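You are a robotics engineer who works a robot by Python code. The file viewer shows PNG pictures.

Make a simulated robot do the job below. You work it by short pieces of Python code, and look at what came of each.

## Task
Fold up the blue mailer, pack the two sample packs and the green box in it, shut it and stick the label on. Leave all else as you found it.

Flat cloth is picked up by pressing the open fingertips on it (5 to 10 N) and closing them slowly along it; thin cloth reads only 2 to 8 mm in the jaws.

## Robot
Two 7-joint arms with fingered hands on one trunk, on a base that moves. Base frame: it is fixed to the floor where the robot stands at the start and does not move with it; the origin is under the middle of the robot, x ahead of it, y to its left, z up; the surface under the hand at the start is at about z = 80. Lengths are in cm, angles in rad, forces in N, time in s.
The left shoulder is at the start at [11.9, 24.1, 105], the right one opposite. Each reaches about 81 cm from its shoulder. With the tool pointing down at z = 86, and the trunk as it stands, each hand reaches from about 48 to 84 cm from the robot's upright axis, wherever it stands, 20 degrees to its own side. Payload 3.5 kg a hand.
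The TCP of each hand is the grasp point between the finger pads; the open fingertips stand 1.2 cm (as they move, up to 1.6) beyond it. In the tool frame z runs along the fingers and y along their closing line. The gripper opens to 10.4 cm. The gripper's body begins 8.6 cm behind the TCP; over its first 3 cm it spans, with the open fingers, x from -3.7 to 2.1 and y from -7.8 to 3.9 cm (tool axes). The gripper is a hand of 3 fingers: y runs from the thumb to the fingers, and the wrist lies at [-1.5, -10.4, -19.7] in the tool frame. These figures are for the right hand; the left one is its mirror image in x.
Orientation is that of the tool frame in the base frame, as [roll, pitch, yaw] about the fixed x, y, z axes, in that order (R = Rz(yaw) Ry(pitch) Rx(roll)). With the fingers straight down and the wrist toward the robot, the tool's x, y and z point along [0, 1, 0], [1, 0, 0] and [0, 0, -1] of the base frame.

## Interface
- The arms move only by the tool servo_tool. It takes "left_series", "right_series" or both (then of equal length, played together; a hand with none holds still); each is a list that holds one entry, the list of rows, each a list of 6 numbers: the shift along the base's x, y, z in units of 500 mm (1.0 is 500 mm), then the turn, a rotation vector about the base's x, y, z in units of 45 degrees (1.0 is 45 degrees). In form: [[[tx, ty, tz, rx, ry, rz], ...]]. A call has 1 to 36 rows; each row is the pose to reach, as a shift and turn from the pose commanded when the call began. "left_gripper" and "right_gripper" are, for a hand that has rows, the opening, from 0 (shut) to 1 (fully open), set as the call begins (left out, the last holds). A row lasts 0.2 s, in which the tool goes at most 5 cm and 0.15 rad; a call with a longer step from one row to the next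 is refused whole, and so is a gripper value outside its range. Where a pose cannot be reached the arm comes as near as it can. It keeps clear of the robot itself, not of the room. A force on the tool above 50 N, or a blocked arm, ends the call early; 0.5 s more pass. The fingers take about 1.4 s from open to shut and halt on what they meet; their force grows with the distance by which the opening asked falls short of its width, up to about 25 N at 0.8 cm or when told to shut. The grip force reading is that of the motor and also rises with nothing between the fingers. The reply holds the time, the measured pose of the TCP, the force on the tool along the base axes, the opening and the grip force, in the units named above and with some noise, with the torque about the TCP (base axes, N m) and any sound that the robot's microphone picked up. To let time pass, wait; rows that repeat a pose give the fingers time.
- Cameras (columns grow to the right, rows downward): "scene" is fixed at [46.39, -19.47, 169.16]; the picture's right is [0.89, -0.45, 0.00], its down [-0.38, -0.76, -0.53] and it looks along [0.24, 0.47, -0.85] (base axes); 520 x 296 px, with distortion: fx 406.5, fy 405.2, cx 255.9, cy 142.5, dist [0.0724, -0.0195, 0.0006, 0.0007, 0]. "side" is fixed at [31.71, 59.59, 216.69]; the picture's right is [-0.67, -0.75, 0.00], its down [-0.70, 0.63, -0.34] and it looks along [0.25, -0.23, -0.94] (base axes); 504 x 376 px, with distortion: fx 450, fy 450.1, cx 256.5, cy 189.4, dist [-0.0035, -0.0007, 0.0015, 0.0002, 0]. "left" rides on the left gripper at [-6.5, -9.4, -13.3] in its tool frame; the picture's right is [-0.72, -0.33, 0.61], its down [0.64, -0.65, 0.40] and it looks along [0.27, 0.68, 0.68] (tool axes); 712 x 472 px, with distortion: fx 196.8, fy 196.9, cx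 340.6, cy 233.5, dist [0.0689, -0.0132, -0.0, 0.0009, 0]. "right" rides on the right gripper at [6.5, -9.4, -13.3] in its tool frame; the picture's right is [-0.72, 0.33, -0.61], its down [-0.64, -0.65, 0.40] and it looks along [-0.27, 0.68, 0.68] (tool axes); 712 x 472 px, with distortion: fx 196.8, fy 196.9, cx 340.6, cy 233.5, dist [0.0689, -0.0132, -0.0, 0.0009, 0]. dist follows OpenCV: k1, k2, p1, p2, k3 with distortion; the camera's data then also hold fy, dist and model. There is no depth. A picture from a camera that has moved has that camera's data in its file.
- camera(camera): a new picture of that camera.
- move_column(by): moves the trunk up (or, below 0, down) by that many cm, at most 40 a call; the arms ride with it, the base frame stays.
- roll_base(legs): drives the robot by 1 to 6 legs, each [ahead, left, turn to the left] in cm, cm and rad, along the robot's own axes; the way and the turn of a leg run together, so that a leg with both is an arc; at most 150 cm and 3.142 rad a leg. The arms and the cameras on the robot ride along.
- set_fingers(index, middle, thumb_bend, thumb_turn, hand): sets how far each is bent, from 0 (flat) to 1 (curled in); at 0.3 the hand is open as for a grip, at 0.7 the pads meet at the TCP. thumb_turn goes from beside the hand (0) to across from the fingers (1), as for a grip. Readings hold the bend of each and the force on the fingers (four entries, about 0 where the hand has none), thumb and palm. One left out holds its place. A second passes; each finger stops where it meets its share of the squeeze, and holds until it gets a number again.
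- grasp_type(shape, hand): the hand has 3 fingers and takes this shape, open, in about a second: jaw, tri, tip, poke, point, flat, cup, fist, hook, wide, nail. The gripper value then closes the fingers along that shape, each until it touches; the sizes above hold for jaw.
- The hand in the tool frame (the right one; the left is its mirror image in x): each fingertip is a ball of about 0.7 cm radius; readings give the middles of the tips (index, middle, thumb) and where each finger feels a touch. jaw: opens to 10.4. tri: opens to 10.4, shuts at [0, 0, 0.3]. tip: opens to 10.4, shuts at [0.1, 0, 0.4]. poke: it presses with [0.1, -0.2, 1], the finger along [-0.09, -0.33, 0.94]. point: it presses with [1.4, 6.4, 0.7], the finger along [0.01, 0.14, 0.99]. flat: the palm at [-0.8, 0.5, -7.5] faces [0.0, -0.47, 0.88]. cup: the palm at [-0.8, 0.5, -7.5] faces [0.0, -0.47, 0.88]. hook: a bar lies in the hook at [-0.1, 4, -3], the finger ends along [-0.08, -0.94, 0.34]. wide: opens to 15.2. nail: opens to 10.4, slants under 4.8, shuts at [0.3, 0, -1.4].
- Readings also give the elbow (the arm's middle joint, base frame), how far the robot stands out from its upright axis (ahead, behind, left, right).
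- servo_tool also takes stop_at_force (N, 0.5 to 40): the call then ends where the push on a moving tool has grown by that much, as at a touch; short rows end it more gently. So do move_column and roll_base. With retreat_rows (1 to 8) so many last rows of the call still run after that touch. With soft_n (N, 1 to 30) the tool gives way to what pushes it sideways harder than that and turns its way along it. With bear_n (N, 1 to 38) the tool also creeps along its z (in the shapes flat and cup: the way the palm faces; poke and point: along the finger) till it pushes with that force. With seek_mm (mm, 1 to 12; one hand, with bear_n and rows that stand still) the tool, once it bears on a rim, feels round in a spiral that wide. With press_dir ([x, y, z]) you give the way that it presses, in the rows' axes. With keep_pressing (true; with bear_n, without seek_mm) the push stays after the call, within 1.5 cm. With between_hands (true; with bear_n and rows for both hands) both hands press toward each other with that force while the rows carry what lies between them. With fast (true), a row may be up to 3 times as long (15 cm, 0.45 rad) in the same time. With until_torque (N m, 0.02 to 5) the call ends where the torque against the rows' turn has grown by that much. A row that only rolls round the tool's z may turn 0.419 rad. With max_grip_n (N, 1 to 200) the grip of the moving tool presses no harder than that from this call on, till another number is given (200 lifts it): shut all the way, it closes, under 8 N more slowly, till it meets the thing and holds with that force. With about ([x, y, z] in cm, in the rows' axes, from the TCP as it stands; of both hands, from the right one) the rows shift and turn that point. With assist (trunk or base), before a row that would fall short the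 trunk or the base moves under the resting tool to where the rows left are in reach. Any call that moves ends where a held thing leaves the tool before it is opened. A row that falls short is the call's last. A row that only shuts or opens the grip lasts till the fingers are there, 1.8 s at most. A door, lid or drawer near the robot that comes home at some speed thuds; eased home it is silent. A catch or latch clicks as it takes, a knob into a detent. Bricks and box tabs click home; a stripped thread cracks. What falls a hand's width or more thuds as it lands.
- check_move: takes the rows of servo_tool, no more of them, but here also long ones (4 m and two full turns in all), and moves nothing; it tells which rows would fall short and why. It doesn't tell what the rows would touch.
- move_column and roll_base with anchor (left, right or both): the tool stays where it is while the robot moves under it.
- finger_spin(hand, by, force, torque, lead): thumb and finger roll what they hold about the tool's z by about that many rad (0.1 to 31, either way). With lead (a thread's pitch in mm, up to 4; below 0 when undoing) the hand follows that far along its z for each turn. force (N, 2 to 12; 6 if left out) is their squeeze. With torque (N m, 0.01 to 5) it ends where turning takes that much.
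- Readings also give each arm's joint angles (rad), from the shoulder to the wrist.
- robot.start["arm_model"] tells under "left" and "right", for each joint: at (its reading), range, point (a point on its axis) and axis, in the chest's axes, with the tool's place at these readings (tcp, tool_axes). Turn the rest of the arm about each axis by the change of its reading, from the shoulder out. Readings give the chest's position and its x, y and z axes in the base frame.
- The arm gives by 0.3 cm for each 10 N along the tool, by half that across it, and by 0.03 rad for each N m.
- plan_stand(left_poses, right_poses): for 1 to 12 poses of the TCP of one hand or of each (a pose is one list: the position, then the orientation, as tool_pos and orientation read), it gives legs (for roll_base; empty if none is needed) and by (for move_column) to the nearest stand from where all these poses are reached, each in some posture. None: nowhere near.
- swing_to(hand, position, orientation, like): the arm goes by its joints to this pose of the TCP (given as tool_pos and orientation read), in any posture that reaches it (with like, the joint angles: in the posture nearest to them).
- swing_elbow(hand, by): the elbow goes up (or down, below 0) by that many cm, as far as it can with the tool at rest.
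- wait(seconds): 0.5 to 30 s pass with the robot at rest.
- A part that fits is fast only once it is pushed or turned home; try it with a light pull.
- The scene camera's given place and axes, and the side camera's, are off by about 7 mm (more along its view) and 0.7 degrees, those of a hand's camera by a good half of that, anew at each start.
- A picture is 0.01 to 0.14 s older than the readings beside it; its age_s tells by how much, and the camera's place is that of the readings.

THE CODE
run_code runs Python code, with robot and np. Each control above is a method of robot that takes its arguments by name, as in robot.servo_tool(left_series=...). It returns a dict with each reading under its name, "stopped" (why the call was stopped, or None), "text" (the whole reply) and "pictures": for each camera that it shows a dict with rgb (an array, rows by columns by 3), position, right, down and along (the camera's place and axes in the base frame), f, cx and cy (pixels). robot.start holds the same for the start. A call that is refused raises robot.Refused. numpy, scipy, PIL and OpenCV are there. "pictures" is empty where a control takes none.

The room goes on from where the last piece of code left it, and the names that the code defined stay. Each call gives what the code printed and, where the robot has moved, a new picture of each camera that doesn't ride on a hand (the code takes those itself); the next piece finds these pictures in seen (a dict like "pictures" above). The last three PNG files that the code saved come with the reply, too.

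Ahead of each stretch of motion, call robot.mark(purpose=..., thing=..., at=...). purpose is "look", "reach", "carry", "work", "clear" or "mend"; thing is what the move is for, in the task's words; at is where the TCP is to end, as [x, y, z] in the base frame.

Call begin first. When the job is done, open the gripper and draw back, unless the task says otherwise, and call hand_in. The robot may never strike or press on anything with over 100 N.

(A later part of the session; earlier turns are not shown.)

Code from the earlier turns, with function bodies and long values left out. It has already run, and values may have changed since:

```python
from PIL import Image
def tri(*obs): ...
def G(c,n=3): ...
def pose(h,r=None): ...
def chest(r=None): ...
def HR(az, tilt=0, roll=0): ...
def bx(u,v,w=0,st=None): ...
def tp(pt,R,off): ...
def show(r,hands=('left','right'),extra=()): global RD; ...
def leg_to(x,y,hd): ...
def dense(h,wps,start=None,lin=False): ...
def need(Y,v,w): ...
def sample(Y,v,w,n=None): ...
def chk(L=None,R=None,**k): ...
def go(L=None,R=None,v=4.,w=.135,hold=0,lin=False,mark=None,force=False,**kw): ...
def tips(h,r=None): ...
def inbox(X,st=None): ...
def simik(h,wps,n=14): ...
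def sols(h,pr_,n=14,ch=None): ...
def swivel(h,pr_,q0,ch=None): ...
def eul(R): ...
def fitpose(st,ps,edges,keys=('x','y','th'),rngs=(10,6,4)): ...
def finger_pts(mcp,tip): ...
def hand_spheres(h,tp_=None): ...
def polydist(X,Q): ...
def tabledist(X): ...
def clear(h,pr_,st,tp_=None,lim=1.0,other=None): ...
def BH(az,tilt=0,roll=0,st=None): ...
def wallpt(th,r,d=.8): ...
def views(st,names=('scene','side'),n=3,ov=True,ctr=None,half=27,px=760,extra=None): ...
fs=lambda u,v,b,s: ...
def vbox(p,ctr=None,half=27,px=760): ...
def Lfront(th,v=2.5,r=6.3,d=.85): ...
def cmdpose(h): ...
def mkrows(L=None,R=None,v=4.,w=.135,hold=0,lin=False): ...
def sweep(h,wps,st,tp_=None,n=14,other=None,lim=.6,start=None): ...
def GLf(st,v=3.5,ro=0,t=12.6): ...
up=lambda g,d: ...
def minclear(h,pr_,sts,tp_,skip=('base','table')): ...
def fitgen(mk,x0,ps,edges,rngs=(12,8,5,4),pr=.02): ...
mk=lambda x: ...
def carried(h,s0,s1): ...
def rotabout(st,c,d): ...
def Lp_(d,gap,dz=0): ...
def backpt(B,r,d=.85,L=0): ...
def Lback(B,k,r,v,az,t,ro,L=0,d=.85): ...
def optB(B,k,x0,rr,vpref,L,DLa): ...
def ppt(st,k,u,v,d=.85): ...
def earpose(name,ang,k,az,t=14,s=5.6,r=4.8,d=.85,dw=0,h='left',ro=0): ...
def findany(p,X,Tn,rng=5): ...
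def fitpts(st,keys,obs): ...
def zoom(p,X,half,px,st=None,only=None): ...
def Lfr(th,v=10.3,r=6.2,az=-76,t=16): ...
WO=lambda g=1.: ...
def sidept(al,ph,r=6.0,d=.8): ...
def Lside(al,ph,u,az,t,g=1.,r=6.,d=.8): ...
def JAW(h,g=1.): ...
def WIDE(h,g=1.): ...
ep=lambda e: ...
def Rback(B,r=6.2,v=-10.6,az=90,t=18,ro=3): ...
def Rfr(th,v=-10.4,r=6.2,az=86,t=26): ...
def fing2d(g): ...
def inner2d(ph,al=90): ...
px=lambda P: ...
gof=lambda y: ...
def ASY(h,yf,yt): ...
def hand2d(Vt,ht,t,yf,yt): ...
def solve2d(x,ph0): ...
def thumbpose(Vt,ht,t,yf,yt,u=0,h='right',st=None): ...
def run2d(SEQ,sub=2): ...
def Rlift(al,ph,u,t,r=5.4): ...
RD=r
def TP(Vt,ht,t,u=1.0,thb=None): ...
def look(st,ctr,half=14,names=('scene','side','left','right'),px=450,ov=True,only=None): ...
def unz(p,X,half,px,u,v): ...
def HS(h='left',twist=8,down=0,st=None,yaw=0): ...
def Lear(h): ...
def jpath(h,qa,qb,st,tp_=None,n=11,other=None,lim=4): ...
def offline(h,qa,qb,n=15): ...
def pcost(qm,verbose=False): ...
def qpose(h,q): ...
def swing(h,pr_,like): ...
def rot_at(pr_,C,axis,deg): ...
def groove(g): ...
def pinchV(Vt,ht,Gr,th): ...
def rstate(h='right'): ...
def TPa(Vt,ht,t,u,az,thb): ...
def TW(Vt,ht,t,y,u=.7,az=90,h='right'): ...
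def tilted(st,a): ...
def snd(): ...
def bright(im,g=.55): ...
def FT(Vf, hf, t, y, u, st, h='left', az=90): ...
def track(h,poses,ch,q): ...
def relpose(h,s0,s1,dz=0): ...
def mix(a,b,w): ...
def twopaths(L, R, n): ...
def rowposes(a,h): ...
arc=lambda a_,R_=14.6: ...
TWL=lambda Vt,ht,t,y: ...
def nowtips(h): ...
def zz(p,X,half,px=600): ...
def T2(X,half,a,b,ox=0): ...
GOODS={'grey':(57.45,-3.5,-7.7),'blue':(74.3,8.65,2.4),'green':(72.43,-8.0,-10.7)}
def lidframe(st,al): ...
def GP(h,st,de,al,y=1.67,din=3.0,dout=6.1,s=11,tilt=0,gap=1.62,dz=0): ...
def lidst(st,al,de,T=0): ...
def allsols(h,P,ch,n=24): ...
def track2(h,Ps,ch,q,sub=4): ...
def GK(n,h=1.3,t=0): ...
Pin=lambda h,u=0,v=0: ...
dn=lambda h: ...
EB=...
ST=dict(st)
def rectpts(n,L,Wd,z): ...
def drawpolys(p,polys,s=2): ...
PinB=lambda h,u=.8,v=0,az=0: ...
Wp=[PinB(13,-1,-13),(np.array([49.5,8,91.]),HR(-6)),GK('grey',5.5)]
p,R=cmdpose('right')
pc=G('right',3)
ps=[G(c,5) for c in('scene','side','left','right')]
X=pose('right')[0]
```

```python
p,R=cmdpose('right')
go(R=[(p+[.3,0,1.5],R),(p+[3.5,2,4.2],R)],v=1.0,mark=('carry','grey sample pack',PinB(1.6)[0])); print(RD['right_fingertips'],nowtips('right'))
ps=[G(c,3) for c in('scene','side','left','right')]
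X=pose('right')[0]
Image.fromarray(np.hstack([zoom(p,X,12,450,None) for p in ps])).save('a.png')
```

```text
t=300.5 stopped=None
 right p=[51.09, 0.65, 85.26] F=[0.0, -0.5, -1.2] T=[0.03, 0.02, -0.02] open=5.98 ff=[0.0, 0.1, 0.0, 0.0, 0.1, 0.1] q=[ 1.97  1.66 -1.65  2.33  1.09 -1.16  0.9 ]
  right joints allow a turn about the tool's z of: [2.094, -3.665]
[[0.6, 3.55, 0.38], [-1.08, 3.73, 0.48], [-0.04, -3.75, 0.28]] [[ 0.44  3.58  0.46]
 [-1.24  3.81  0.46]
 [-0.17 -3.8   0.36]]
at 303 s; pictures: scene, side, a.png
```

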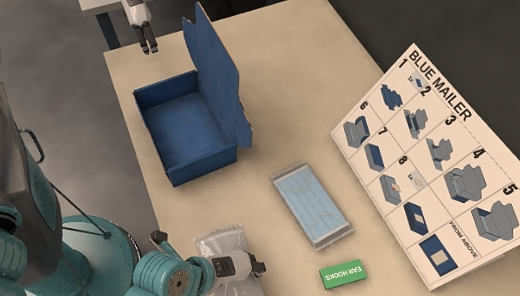

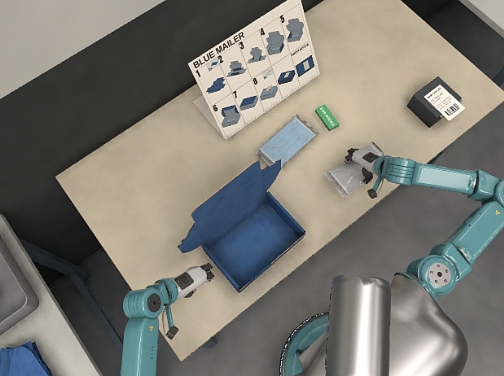

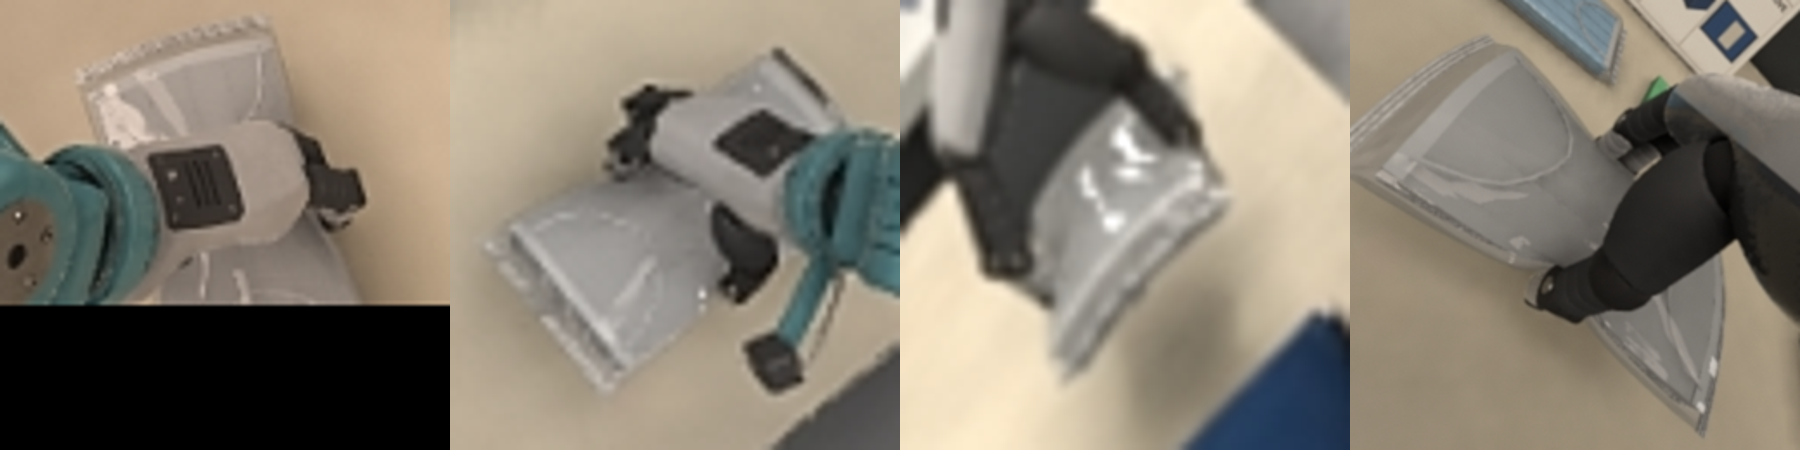

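```python
Wp=[(np.array([54.,8,91.]),HR(-6)),PinB(12,.2,-13),PinB(11.5,.6,-3),PinB(9,.6,0)]
go(R=Wp,v=3.0)
look(ST,bx(0,0,7),half=18,only=['base','F','SL','SR'])
```

```text
t=307.6 stopped=None
 right p=[56.62, 39.63, 89.08] F=[-0.3, 1.1, -0.5] T=[0.01, -0.01, 0.01] open=5.98 ff=[0.0, 0.0, 0.0, 0.0, 0.1, 0.0] q=[ 2.05  0.27 -1.61  1.96  1.1  -1.6   1.7 ]
  right joints allow a turn about the tool's z of: [2.094, -3.84]
at 309 s; pictures: scene, side, a.png
```

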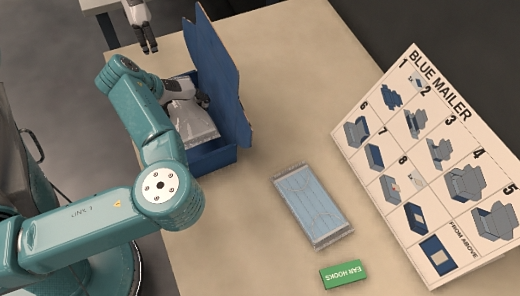

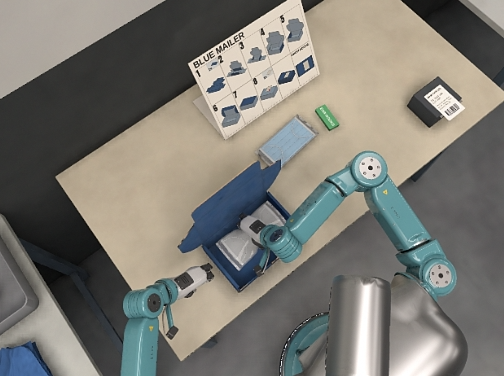

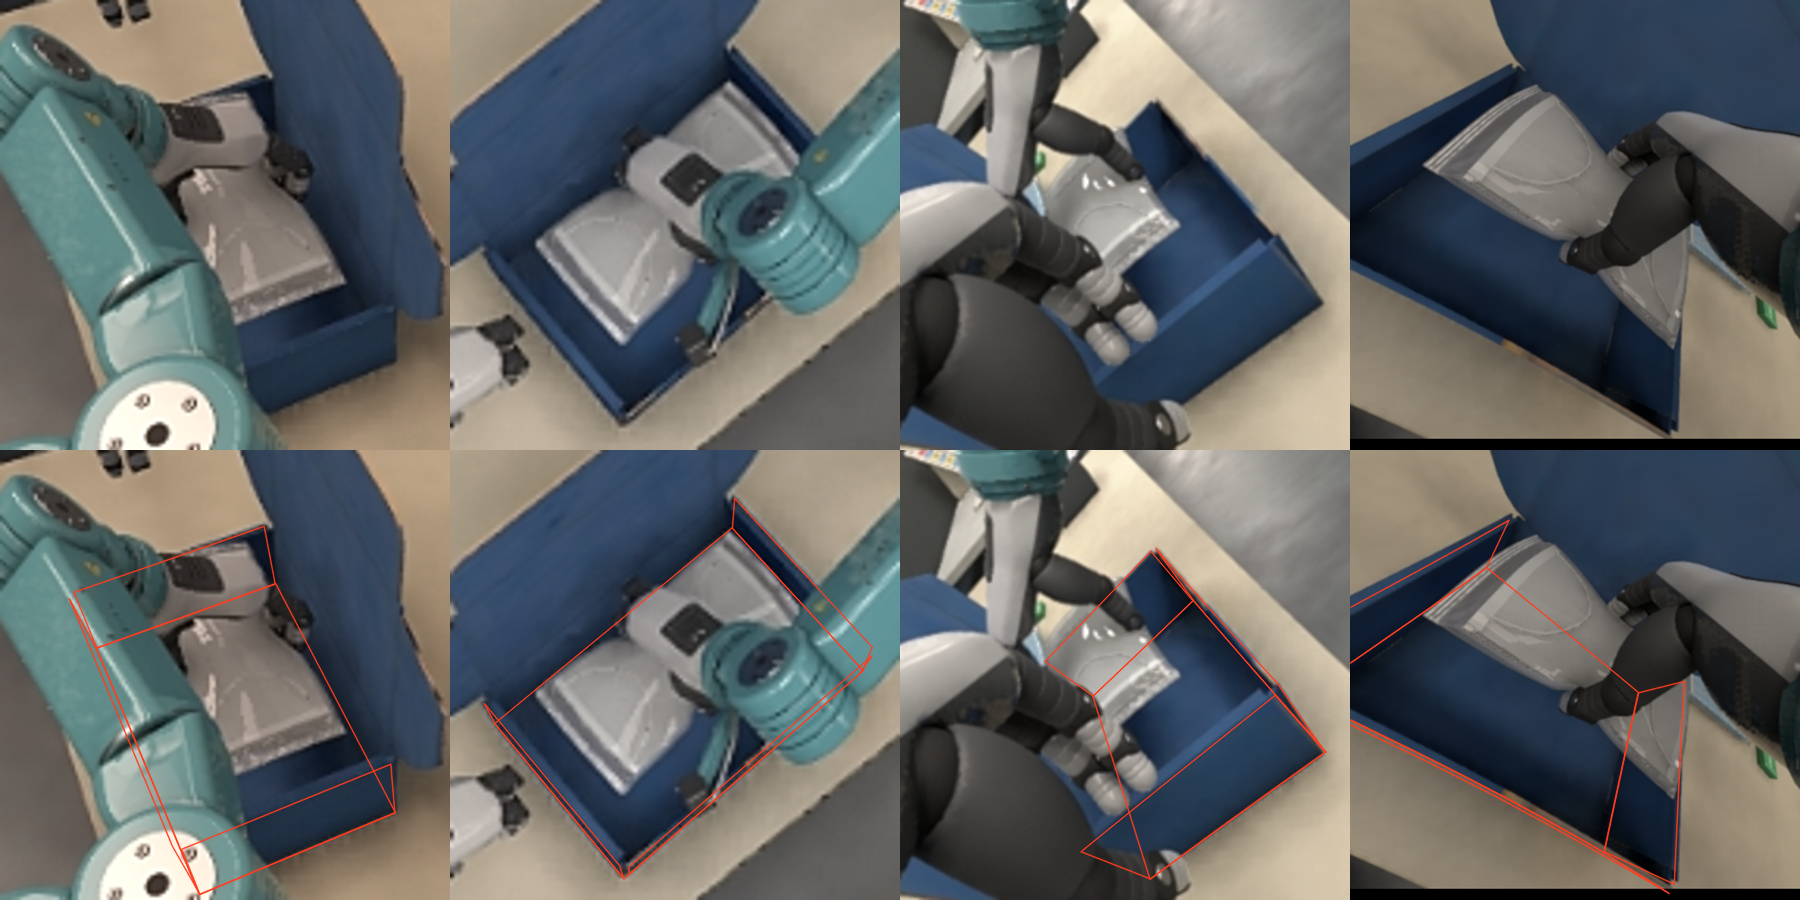

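```python
go(R=[PinB(1.45,.4,.3)],v=2.0)
robot.mark(purpose='clear',thing='grey sample pack',at=[round(float(x),1) for x in PinB(11,-.3,0)[0]])
show(robot.servo_tool(right_series=[[[0]*6]],right_gripper=.75),('right',)); print(nowtips('right'))
go(R=[PinB(6,.3,.3),PinB(10.5,-.2,-1)],v=3)
Wp=[PinB(11.5,-1,-12),(np.array([58,15,91.]),HR(0)),(np.array([68,9,89.]),HR(2)),GK('blue',5.5)]
sweep('right',Wp,ST,WIDE('right',.75),lim=2.5,n=24); chk(R=Wp)
look(ST,bx(0,0,4),half=18,only=['base','F','SL','SR'])
```

```text
t=310.4 stopped=None
 right p=[56.36, 39.85, 81.58] F=[0.8, 0.1, -0.9] T=[0.01, 0.01, -0.02] open=5.98 ff=[0.0, 0.0, 0.1, 0.0, 0.0, 0.1] q=[ 1.91  0.26 -1.73  1.96  0.92 -1.52  1.78]
  right joints allow a turn about the tool's z of: [1.745, -4.014]
t=311.8 stopped=None
 right p=[56.34, 39.85, 81.61] F=[-0.1, 0.5, -0.1] T=[0.01, -0.03, 0.01] open=11.51 ff=[0.0, 0.0, 0.1, 0.0, 0.1, 0.0] q=[ 1.91  0.26 -1.73  1.96  0.92 -1.53  1.78]
  left_mean force: [0.01, -0.11, -0.01]
  right_mean force: [-0.14, 0.04, -0.21]
  right joints allow a turn about the tool's z of: [1.745, -4.014]
[[ 0.62  6.25  0.1 ]
 [-1.08  6.37  0.19]
 [ 0.08 -6.54 -0.07]]
t=313.3 stopped=None
 right p=[55.7, 38.66, 90.68] F=[-0.1, -0.6, -0.2] T=[0.0, 0.03, -0.03] open=11.63 ff=[0.0, 0.0, 0.0, 0.0, 0.0, 0.0] q=[ 2.08  0.3  -1.59  2.    1.14 -1.61  1.7 ]
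  right joints allow a turn about the tool's z of: [2.094, -3.84]
sweep right {'LID:index': (2.0, np.float64(0.04)), 'LID:middle': (1.9, np.float64(0.04)), 'DR:middle': (2.2, np.float64(0.39)), 'DR:index': (2.1, np.float64(0.39))}
13 rows: every row is in reach
right fingertips at the last pose, as now bent (base frame): [[80.5, 9.5, 85.4], [80.7, 7.8, 85.3], [67.9, 8.5, 85.6]]
at 313 s; pictures: scene, side, a.png
```

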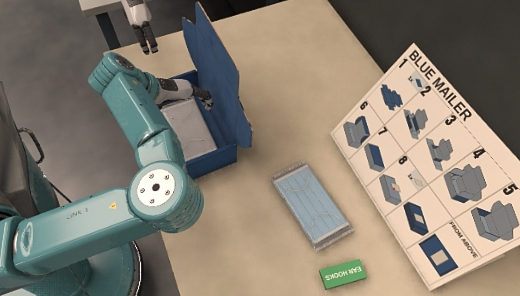

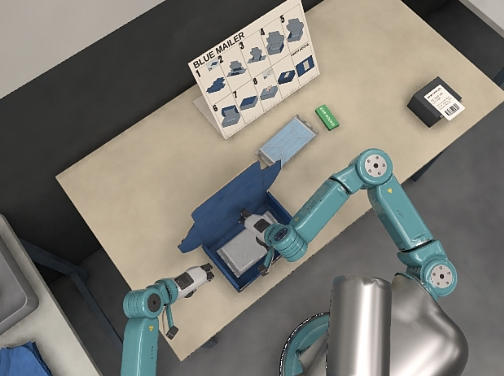

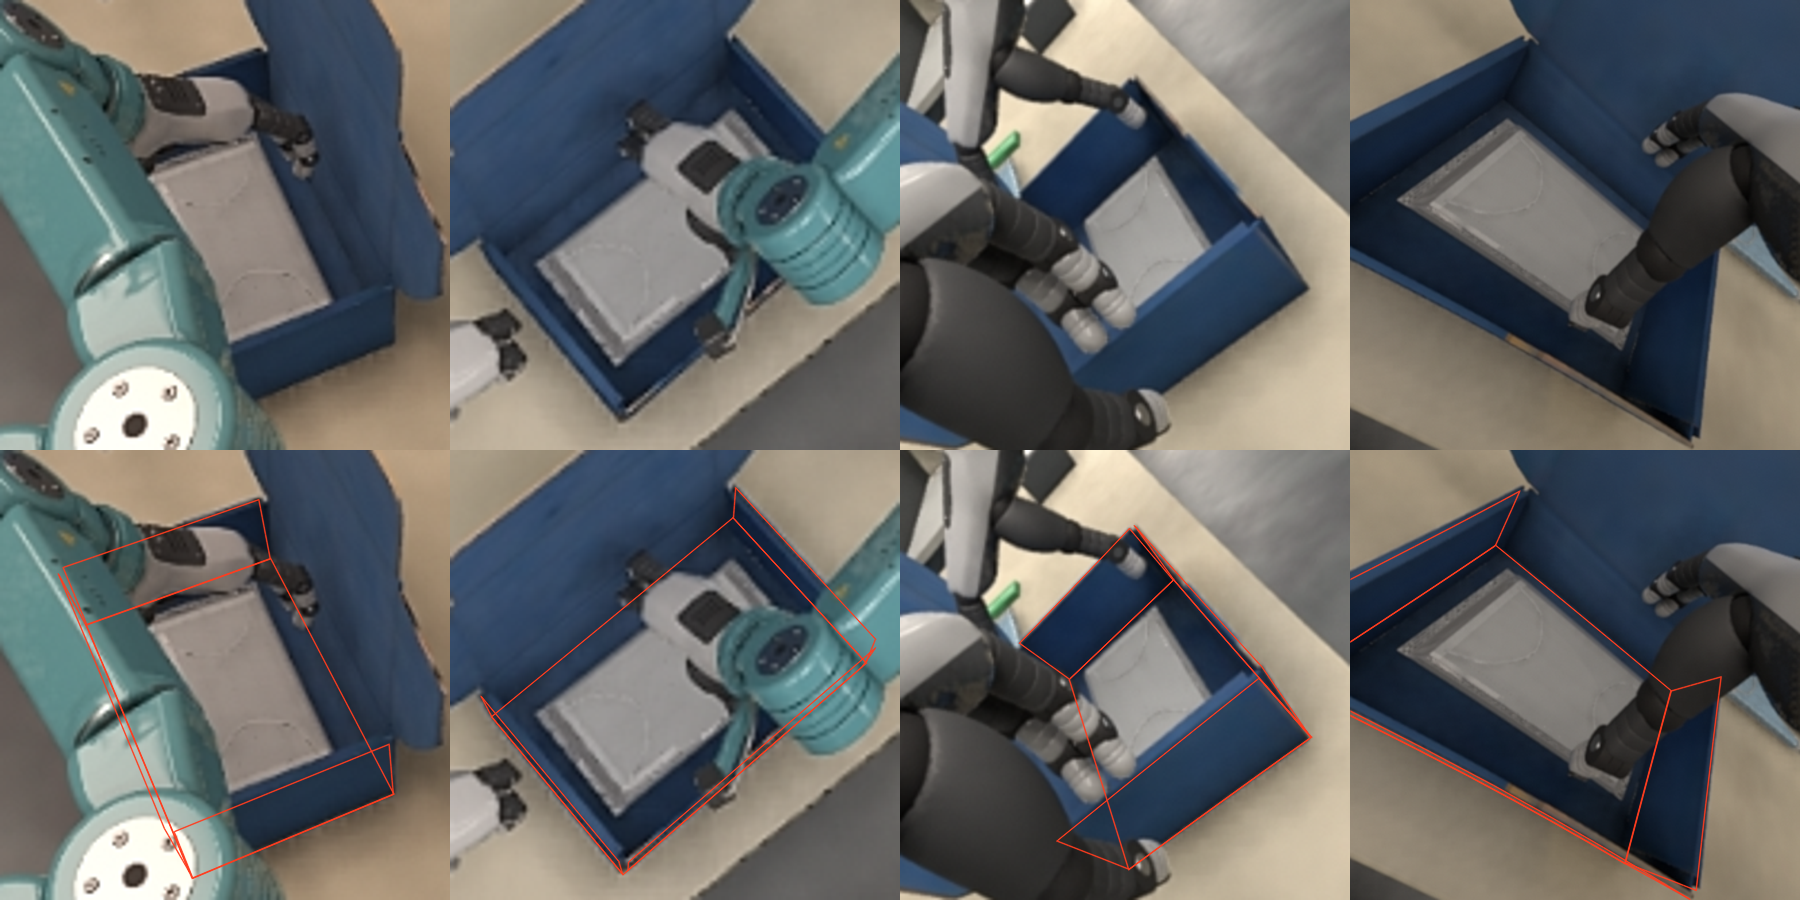

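```python
go(R=Wp+[GK('blue',2.2)],mark=('reach','blue sample pack',GK('blue')[0]))
go(R=[GK('blue',1.1)],v=.6); 
p,R=cmdpose('right')
go(R=[(p+[0,0,.03],R)],v=.05,hold=5,right_gripper=.545); print(RD['right_fingertips'],nowtips('right'))
pc=G('right',3); Image.fromarray(drawpolys(pc,[rectpts('blue',17.2,9.2,81.9)])[300:944,200:1000]).save('a.png')
```

```text
t=316.6 stopped=None
 right p=[74.18, 8.83, 82.15] F=[-0.4, -0.3, 0.2] T=[0.01, -0.01, 0.02] open=11.63 ff=[0.0, 0.0, 0.1, 0.0, 0.0, 0.0] q=[ 1.85  0.84 -1.65  1.4   1.21 -0.95  0.64]
  right joints allow a turn about the tool's z of: [1.745, -1.047]
t=317.4 stopped=None
 right p=[74.29, 8.62, 81.12] F=[-0.1, -0.5, -1.3] T=[-0.01, 0.01, 0.02] open=11.63 ff=[0.0, 0.1, 0.0, 0.0, 0.0, 0.0] q=[ 1.83  0.84 -1.65  1.39  1.2  -0.93  0.65]
  right joints allow a turn about the tool's z of: [1.745, -1.047]
t=319.3 stopped=None
 right p=[74.25, 8.74, 81.2] F=[-0.2, 0.8, 1.6] T=[-0.02, -0.04, -0.01] open=6.96 ff=[0.1, 0.9, 0.1, 0.0, 0.0, 0.0] q=[ 1.83  0.84 -1.65  1.39  1.2  -0.93  0.65]
  left_mean force: [0.04, 0.13, -0.2]
  right_mean force: [0.46, 0.0, 0.52]
  right_touch: [None, [-0.78, 4.26, 1.14], None]
  right joints allow a turn about the tool's z of: [1.745, -1.047]
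[[0.58, 4.13, 0.35], [-1.14, 4.18, 0.41], [-0.01, -4.26, 0.28]] [[ 0.5   4.18  0.48]
 [-1.21  4.21  0.48]
 [-0.07 -4.35  0.42]]
at 320 s; pictures: scene, side, a.png
```

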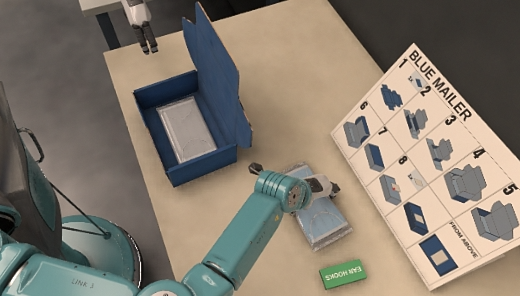

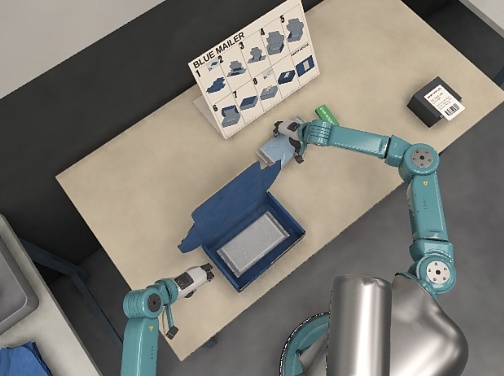

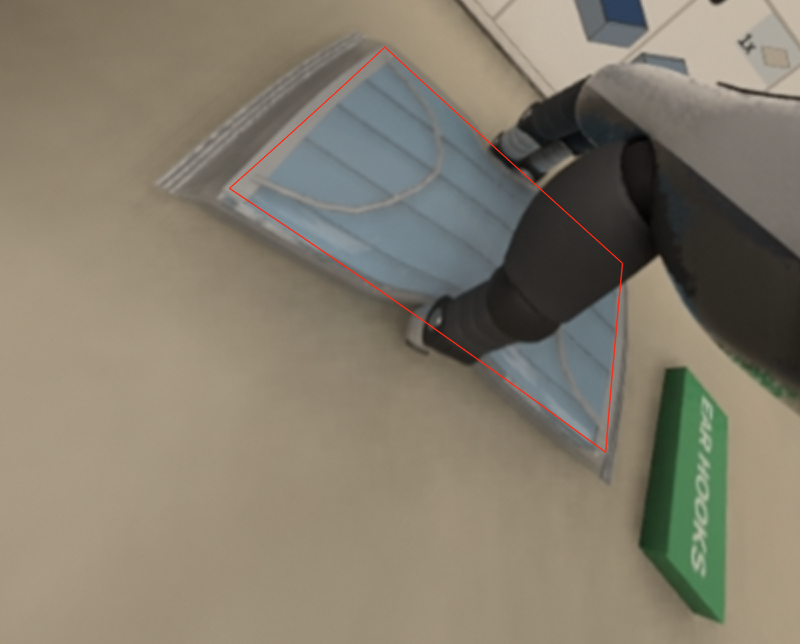

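```python
p,R=cmdpose('right')
go(R=[(p+[-.2,0,1.5],R),(p+[-3.5,-.5,4.5],R)],v=1.1,mark=('carry','blue sample pack',PinB(3.3)[0])); print(RD['right_fingertips'],nowtips('right'))
ps=[G(c,3) for c in('scene','side','left','right')]
X=pose('right')[0]
Image.fromarray(np.hstack([zoom(p,X,12,450,None) for p in ps])).save('a.png')
```

```text
t=322.5 stopped=None
 right p=[70.65, 8.21, 85.55] F=[-0.3, 0.1, -0.6] T=[0.01, -0.02, -0.04] open=7.00 ff=[0.0, 0.0, 0.0, 0.1, 0.1, 0.1] q=[ 1.9   0.97 -1.61  1.6   1.2  -1.04  0.68]
  right joints allow a turn about the tool's z of: [2.094, -1.396]
[[0.62, 4.29, 0.4], [-1.14, 4.18, 0.41], [-0.04, -4.48, 0.3]] [[ 0.59  4.48  0.34]
 [-1.2   4.3   0.34]
 [-0.01 -4.35  0.26]]
at 325 s; pictures: scene, side, a.png
```

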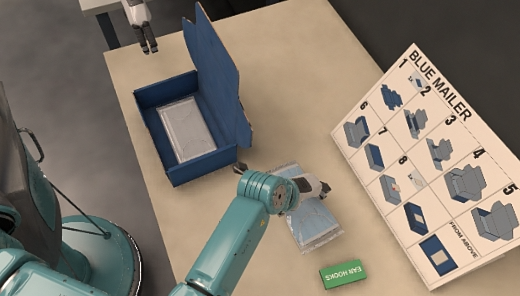

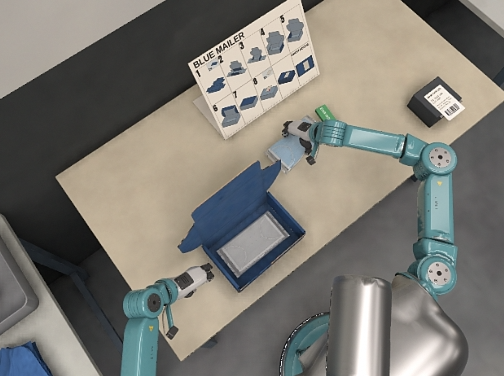

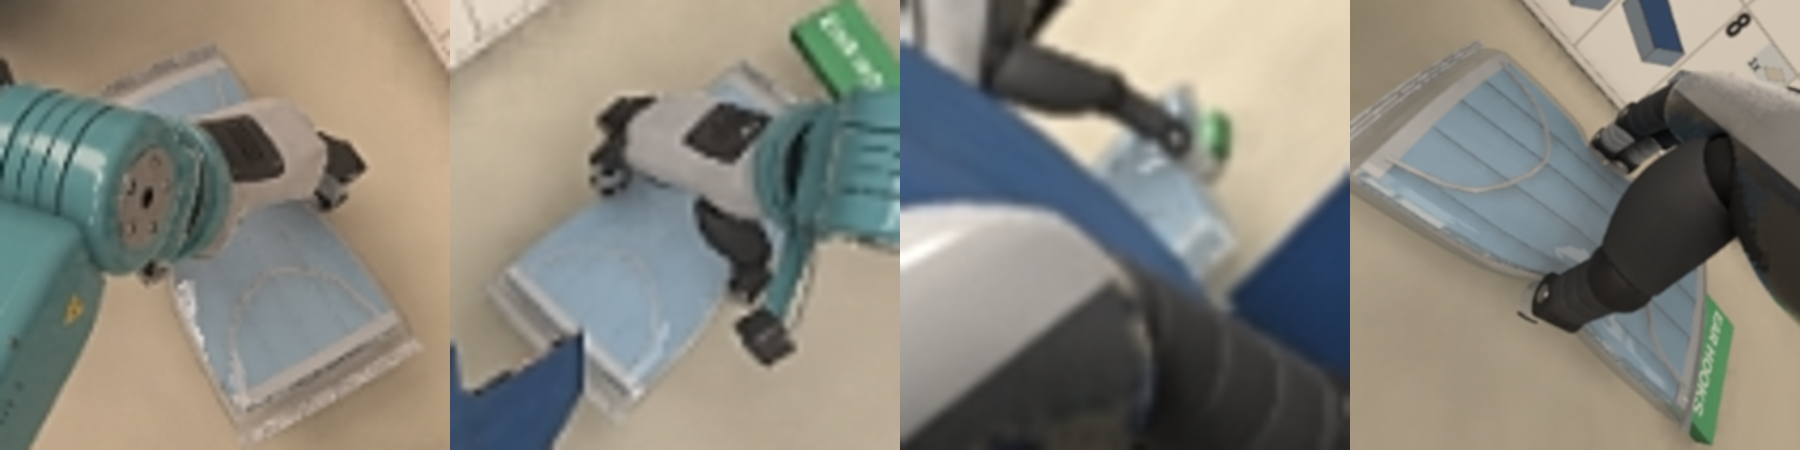

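```python
def T3(a,b): return tri((ps[0],unz(ps[0],X,12,450,*a)),(ps[1],unz(ps[1],X,12,450,b[0]-450,b[1])))
for a_,b_ in(((214,43),(487,290)),((420,347),(745,62))): r=T3(a_,b_); print(np.round(r[0]-X,1),r[1])
```

```text
[4.5 9.9 0. ] [np.float64(0.19), np.float64(0.19)]
[ 5.3 -9.7 -0.1] [np.float64(0.11), np.float64(0.11)]
at 325 s; pictures: none, as the robot has not moved
```

```python
Wp=[(np.array([63,6.5,90.]),HR(1.5)),(np.array([56.6,11,92.3]),HR(0)),PinB(12,.2,-13),PinB(11.5,.5,-3),PinB(8,.5,.1)]
sweep('right',Wp,ST,nowtips('right'),lim=2,n=20)
go(R=Wp,v=3.0)
ps=[G(c,2) for c in('scene','side','right')]
Image.fromarray(np.hstack([zoom(p,bx(0,0,6),17,600,None) for p in ps])).save('a.png')
```

```text
sweep right {'LID:middle': (1.8, np.float64(1.0))}
t=330.5 stopped=None
 right p=[56.49, 39.6, 88.16] F=[-0.5, 0.2, 0.0] T=[0.0, 0.03, -0.01] open=6.99 ff=[0.1, 0.0, 0.0, 0.0, 0.0, 0.1] q=[ 2.02  0.27 -1.62  1.96  1.07 -1.59  1.72]
  right joints allow a turn about the tool's z of: [2.094, -3.84]
at 330 s; pictures: scene, side, a.png
```

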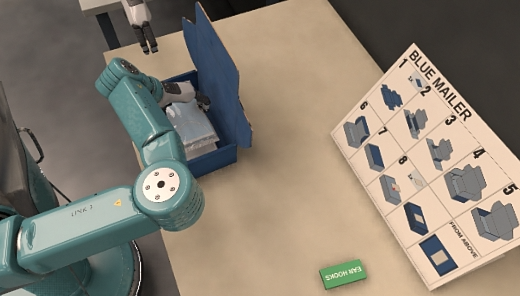

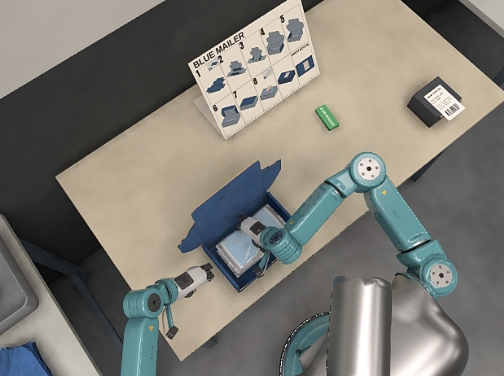

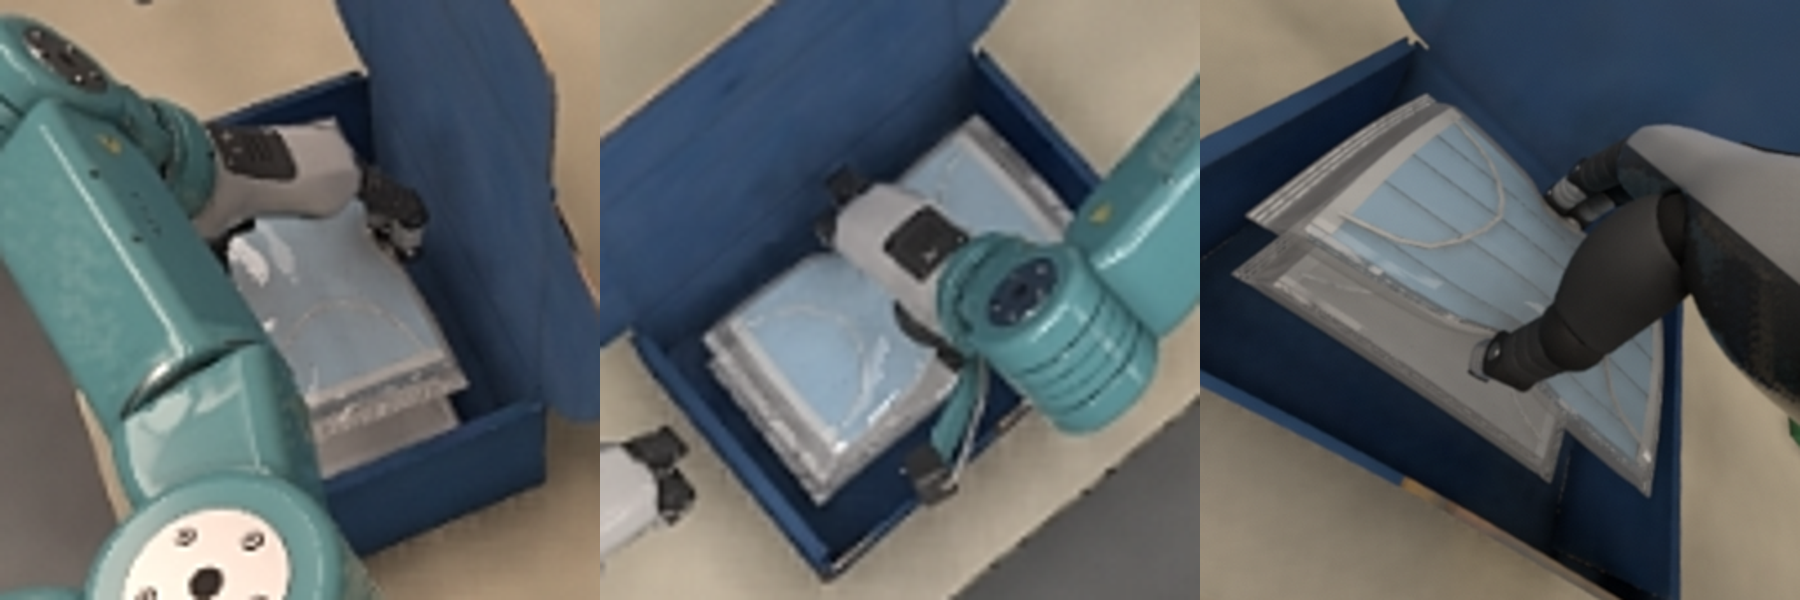

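```python
go(R=[PinB(3.3,.5,.1)],v=1.8)
robot.mark(purpose='clear',thing='blue sample pack',at=[round(float(x),1) for x in PinB(11,-.3,0)[0]])
show(robot.servo_tool(right_series=[[[0]*6]],right_gripper=.75),('right',))
Wp=[PinB(7,.3,.1),PinB(10.8,-.3,-1.5),PinB(11.5,-1,-12),(np.array([58,13,91.]),HR(-3)),(np.array([68,-3,88.]),HR(-9)),GK('green',4.5),GK('green',1.2)]
sweep('right',Wp,ST,WIDE('right',.75),lim=1,n=24)
go(R=Wp,mark=('reach','green box',GK('green')[0]))
ps=[G(c,3) for c in('scene','side','right')]
Image.fromarray(np.hstack([zoom(ps[0],bx(0,0,4),17,600,None),zoom(ps[1],bx(0,0,4),17,600,None),zoom(ps[2],pose('right')[0],9,600,None)])).save('a.png')
```

```text
t=331.8 stopped=None
 right p=[56.54, 39.66, 83.43] F=[1.0, -0.2, -0.7] T=[0.0, 0.01, 0.0] open=6.99 ff=[0.0, 0.0, 0.1, 0.0, 0.1, 0.0] q=[ 1.95  0.26 -1.71  1.97  0.98 -1.54  1.77]
  right joints allow a turn about the tool's z of: [1.745, -4.014]
t=333.0 stopped=None
 right p=[56.56, 39.64, 83.46] F=[-0.5, 0.2, 0.4] T=[0.01, 0.01, -0.05] open=11.33 ff=[0.1, 0.0, 0.0, 0.0, 0.0, 0.1] q=[ 1.95  0.26 -1.71  1.97  0.98 -1.54  1.77]
  left_mean force: [0.04, -0.38, -0.13]
  right_mean force: [-0.19, 0.11, 0.08]
  right joints allow a turn about the tool's z of: [1.745, -4.014]
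sweep right {'B:index': (0.7, np.float64(0.04)), 'B:middle': (0.5, np.float64(0.04)), 'LID:middle': (0.5, np.float64(0.04)), 'table:index': (0.4, np.float64(1.0)), 'table:middle': (0.4, np.float64(1.0)), 'table:thumb': (0.5, np.float64(1.0))}
t=337.3 stopped=None
 right p=[72.58, -7.86, 81.26] F=[-0.1, 0.0, -0.8] T=[0.01, 0.04, -0.02] open=11.33 ff=[0.0, 0.1, 0.0, 0.0, 0.1, 0.1] q=[ 1.8   1.04 -1.63  1.2   1.32 -0.86  0.45]
  right joints allow a turn about the tool's z of: [1.571, -0.873]
at 337 s; pictures: scene, side, a.png
```

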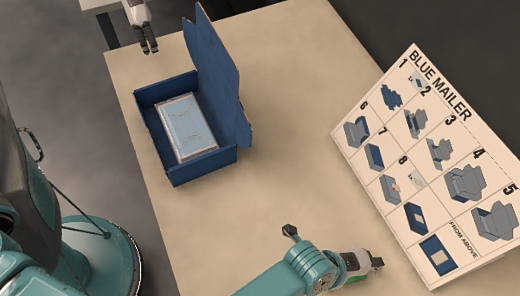

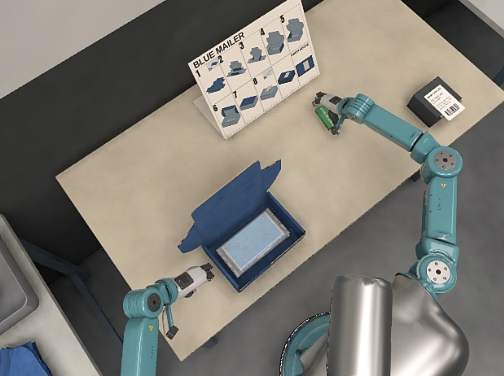

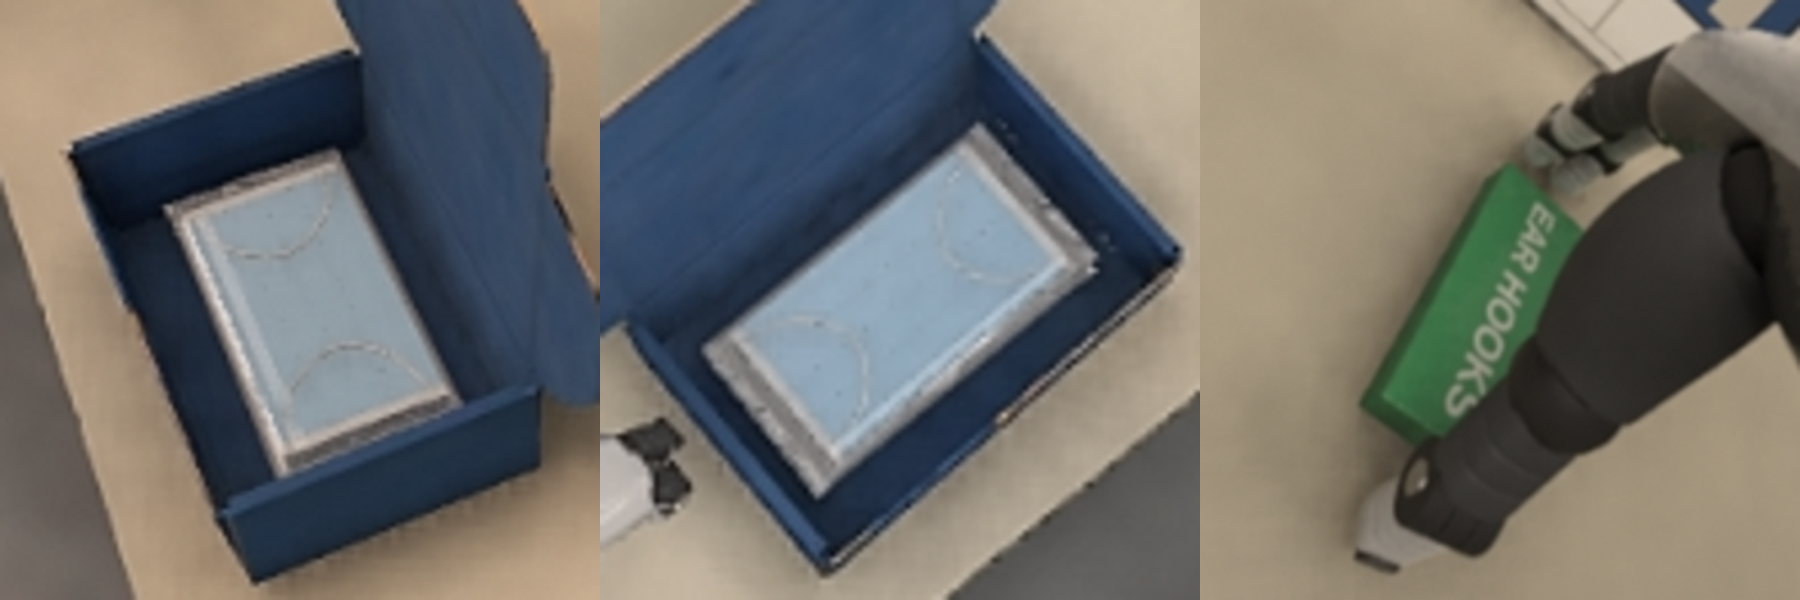

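```python
show(robot.servo_tool(right_series=[[[0]*6]*3],right_gripper=.5,max_grip_n=9),('right',)); print(RD['right_fingertips'],nowtips('right'),RD['right_gripper_force'])
# height of the stack in the box
ps=[G(c,4) for c in('scene','side')]
def T4(a,b): X=bx(0,0,4); return tri((ps[0],unz(ps[0],X,17,600,*a)),(ps[1],unz(ps[1],X,17,600,b[0]-600,b[1])))
for a_,b_ in(((335,165),(728,343)),((182,216),(838,456)),((450,390),(963,142)),((290,446),(1072,260))): r=T4(a_,b_); print(inbox(r[0],ST).round(1),r[1])
```

```text
t=338.6 stopped=None
 right p=[72.47, -7.77, 81.2] F=[0.6, -0.2, 0.4] T=[-0.02, 0.05, 0.0] open=8.41 ff=[5.4, 4.0, 0.1, 0.0, 9.0, 0.0] q=[ 1.8   1.04 -1.63  1.2   1.32 -0.86  0.45]
  left_mean force: [0.01, -0.02, 0.07]
  right_mean force: [0.29, 0.01, 0.29]
  right_touch: [[0.59, 4.03, 0.48], [-1.0, 3.97, 0.5], [0.0, -5.0, -0.23]]
  right joints allow a turn about the tool's z of: [1.571, -0.873]
[[0.59, 4.49, 0.42], [-1.05, 4.58, 0.41], [0.0, -5.55, 0.27]] [[ 0.38  4.43  0.42]
 [-1.34  4.45  0.41]
 [-0.26 -5.62  0.28]] 8.9
[5.1 8.9 3.3] [np.float64(0.13), np.float64(0.13)]
[-4.   8.4  4.3] [np.float64(0.02), np.float64(0.02)]
[ 5.1 -8.6  4.1] [np.float64(0.05), np.float64(0.05)]
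[-4.  -8.6  4.7] [np.float64(0.25), np.float64(0.25)]
at 339 s; pictures: scene, side
```

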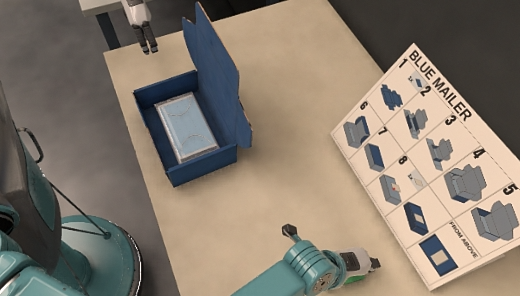

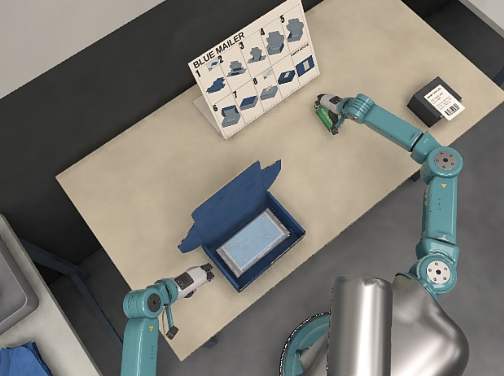

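```python
p,R=cmdpose('right')
Wp=[(p+[-.3,0,3],R),(np.array([65,2,89.]),HR(-7)),(np.array([57,15,91.5]),HR(-2)),PinB(11.3,.2,-12),PinB(10.5,.6,-3),PinB(7.5,.7,0),PinB(5.3,.7,0)]
sweep('right',Wp,ST,nowtips('right'),lim=1.2,n=24)
go(R=Wp,v=3.5,mark=('carry','green box',PinB(5.3,.7)[0]))
ps=[G(c,2) for c in('scene','left','right')]
Image.fromarray(np.hstack([zoom(p,bx(0,0,5),12,600,None) for p in ps])).save('a.png')
```

```text
sweep right {}
t=343.1 stopped=None
 right p=[56.82, 39.44, 85.48] F=[-1.3, 1.0, 1.4] T=[0.0, 0.02, 0.01] open=8.57 ff=[5.7, 3.2, 0.0, 0.1, 8.9, 0.0] q=[ 1.98  0.27 -1.67  1.96  1.01 -1.55  1.72]
  right_touch: [[0.61, 3.85, 0.37], [-1.09, 3.93, 0.4], [0.03, -5.01, -0.05]]
  right joints allow a turn about the tool's z of: [2.094, -3.84]
at 343 s; pictures: scene, side, a.png
```

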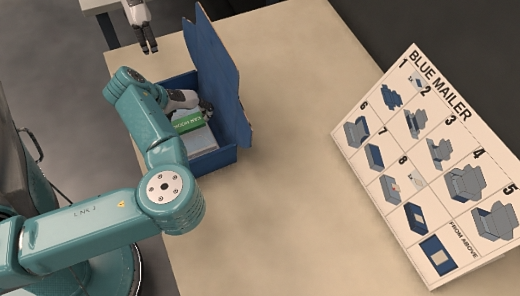

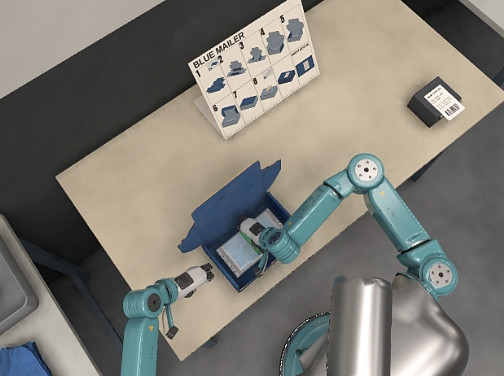

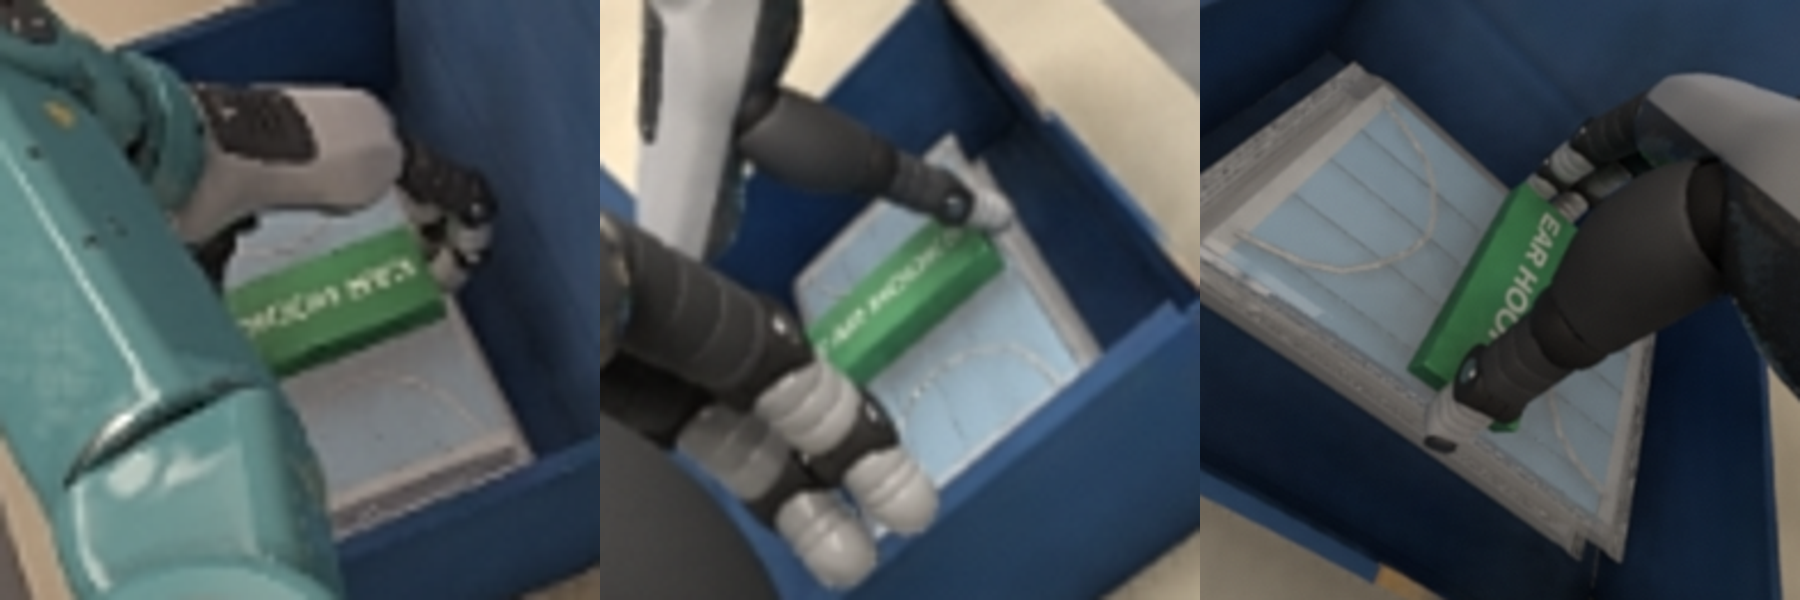

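```python
p,R=pose('right'); robot.mark(purpose='clear',thing='green box',at=[round(float(x),1) for x in p+[0,0,22]])
show(robot.servo_tool(right_series=[[[-.3/50,0,0,0,0,0]]*2],right_gripper=.7,max_grip_n=200),('right',))
show(robot.move_column(by=22)); print(chest())
ps=[G(c,4) for c in('scene','side')]
st=fitpose(ST,ps,EB,keys=('x','y','th','LID','DL','DR'),rngs=(4,3))
look(st,bx(0,0,10,st),half=22)
```

```text
t=343.9 stopped=None
 right p=[56.59, 39.51, 85.48] F=[0.9, 0.2, 0.4] T=[0.02, 0.02, 0.02] open=9.48 ff=[0.1, 0.0, 0.0, 0.0, 0.0, 0.1] q=[ 1.98  0.27 -1.67  1.97  1.01 -1.56  1.74]
  right joints allow a turn about the tool's z of: [2.094, -3.84]
t=347.2 stopped=None
 left p=[55.06, 59.64, 116.41] F=[0.3, -0.7, -0.2] T=[0.01, -0.02, 0.0] open=3.01 ff=[0.0, 0.0, 0.0, 0.0, 0.0, 0.0] q=[ 1.79  0.84 -1.53  1.41 -0.89  1.32  2.13]
 right p=[56.41, 39.59, 107.34] F=[-0.2, 0.2, 0.3] T=[-0.03, 0.0, -0.01] open=9.92 ff=[0.0, 0.0, 0.0, 0.1, 0.0, 0.1] q=[ 1.35  0.19 -1.21  1.69  0.65 -1.73  1.24]
(array([  7.59,  39.92, 127.37]), array([[ 1.  ,  0.01,  0.08],
       [-0.01,  1.  , -0.  ],
       [-0.08,  0.  ,  1.  ]]))
n [81, 65] med 0.32 {'x': 55.86, 'y': 39.65, 'z': 80.1, 'th': -0.81, 'F': 86.5, 'B': 88.5, 'LID': -4.73, 'DL': 5.83, 'BL': 90, 'FL': 90, 'SL': 90, 'PL': 90, 'IL': 90, 'BR': 90, 'FR': 90, 'SR': 90, 'PR': 90, 'IR': 90, 'DR': -2.87}
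at 351 s; pictures: scene, side, a.png
```

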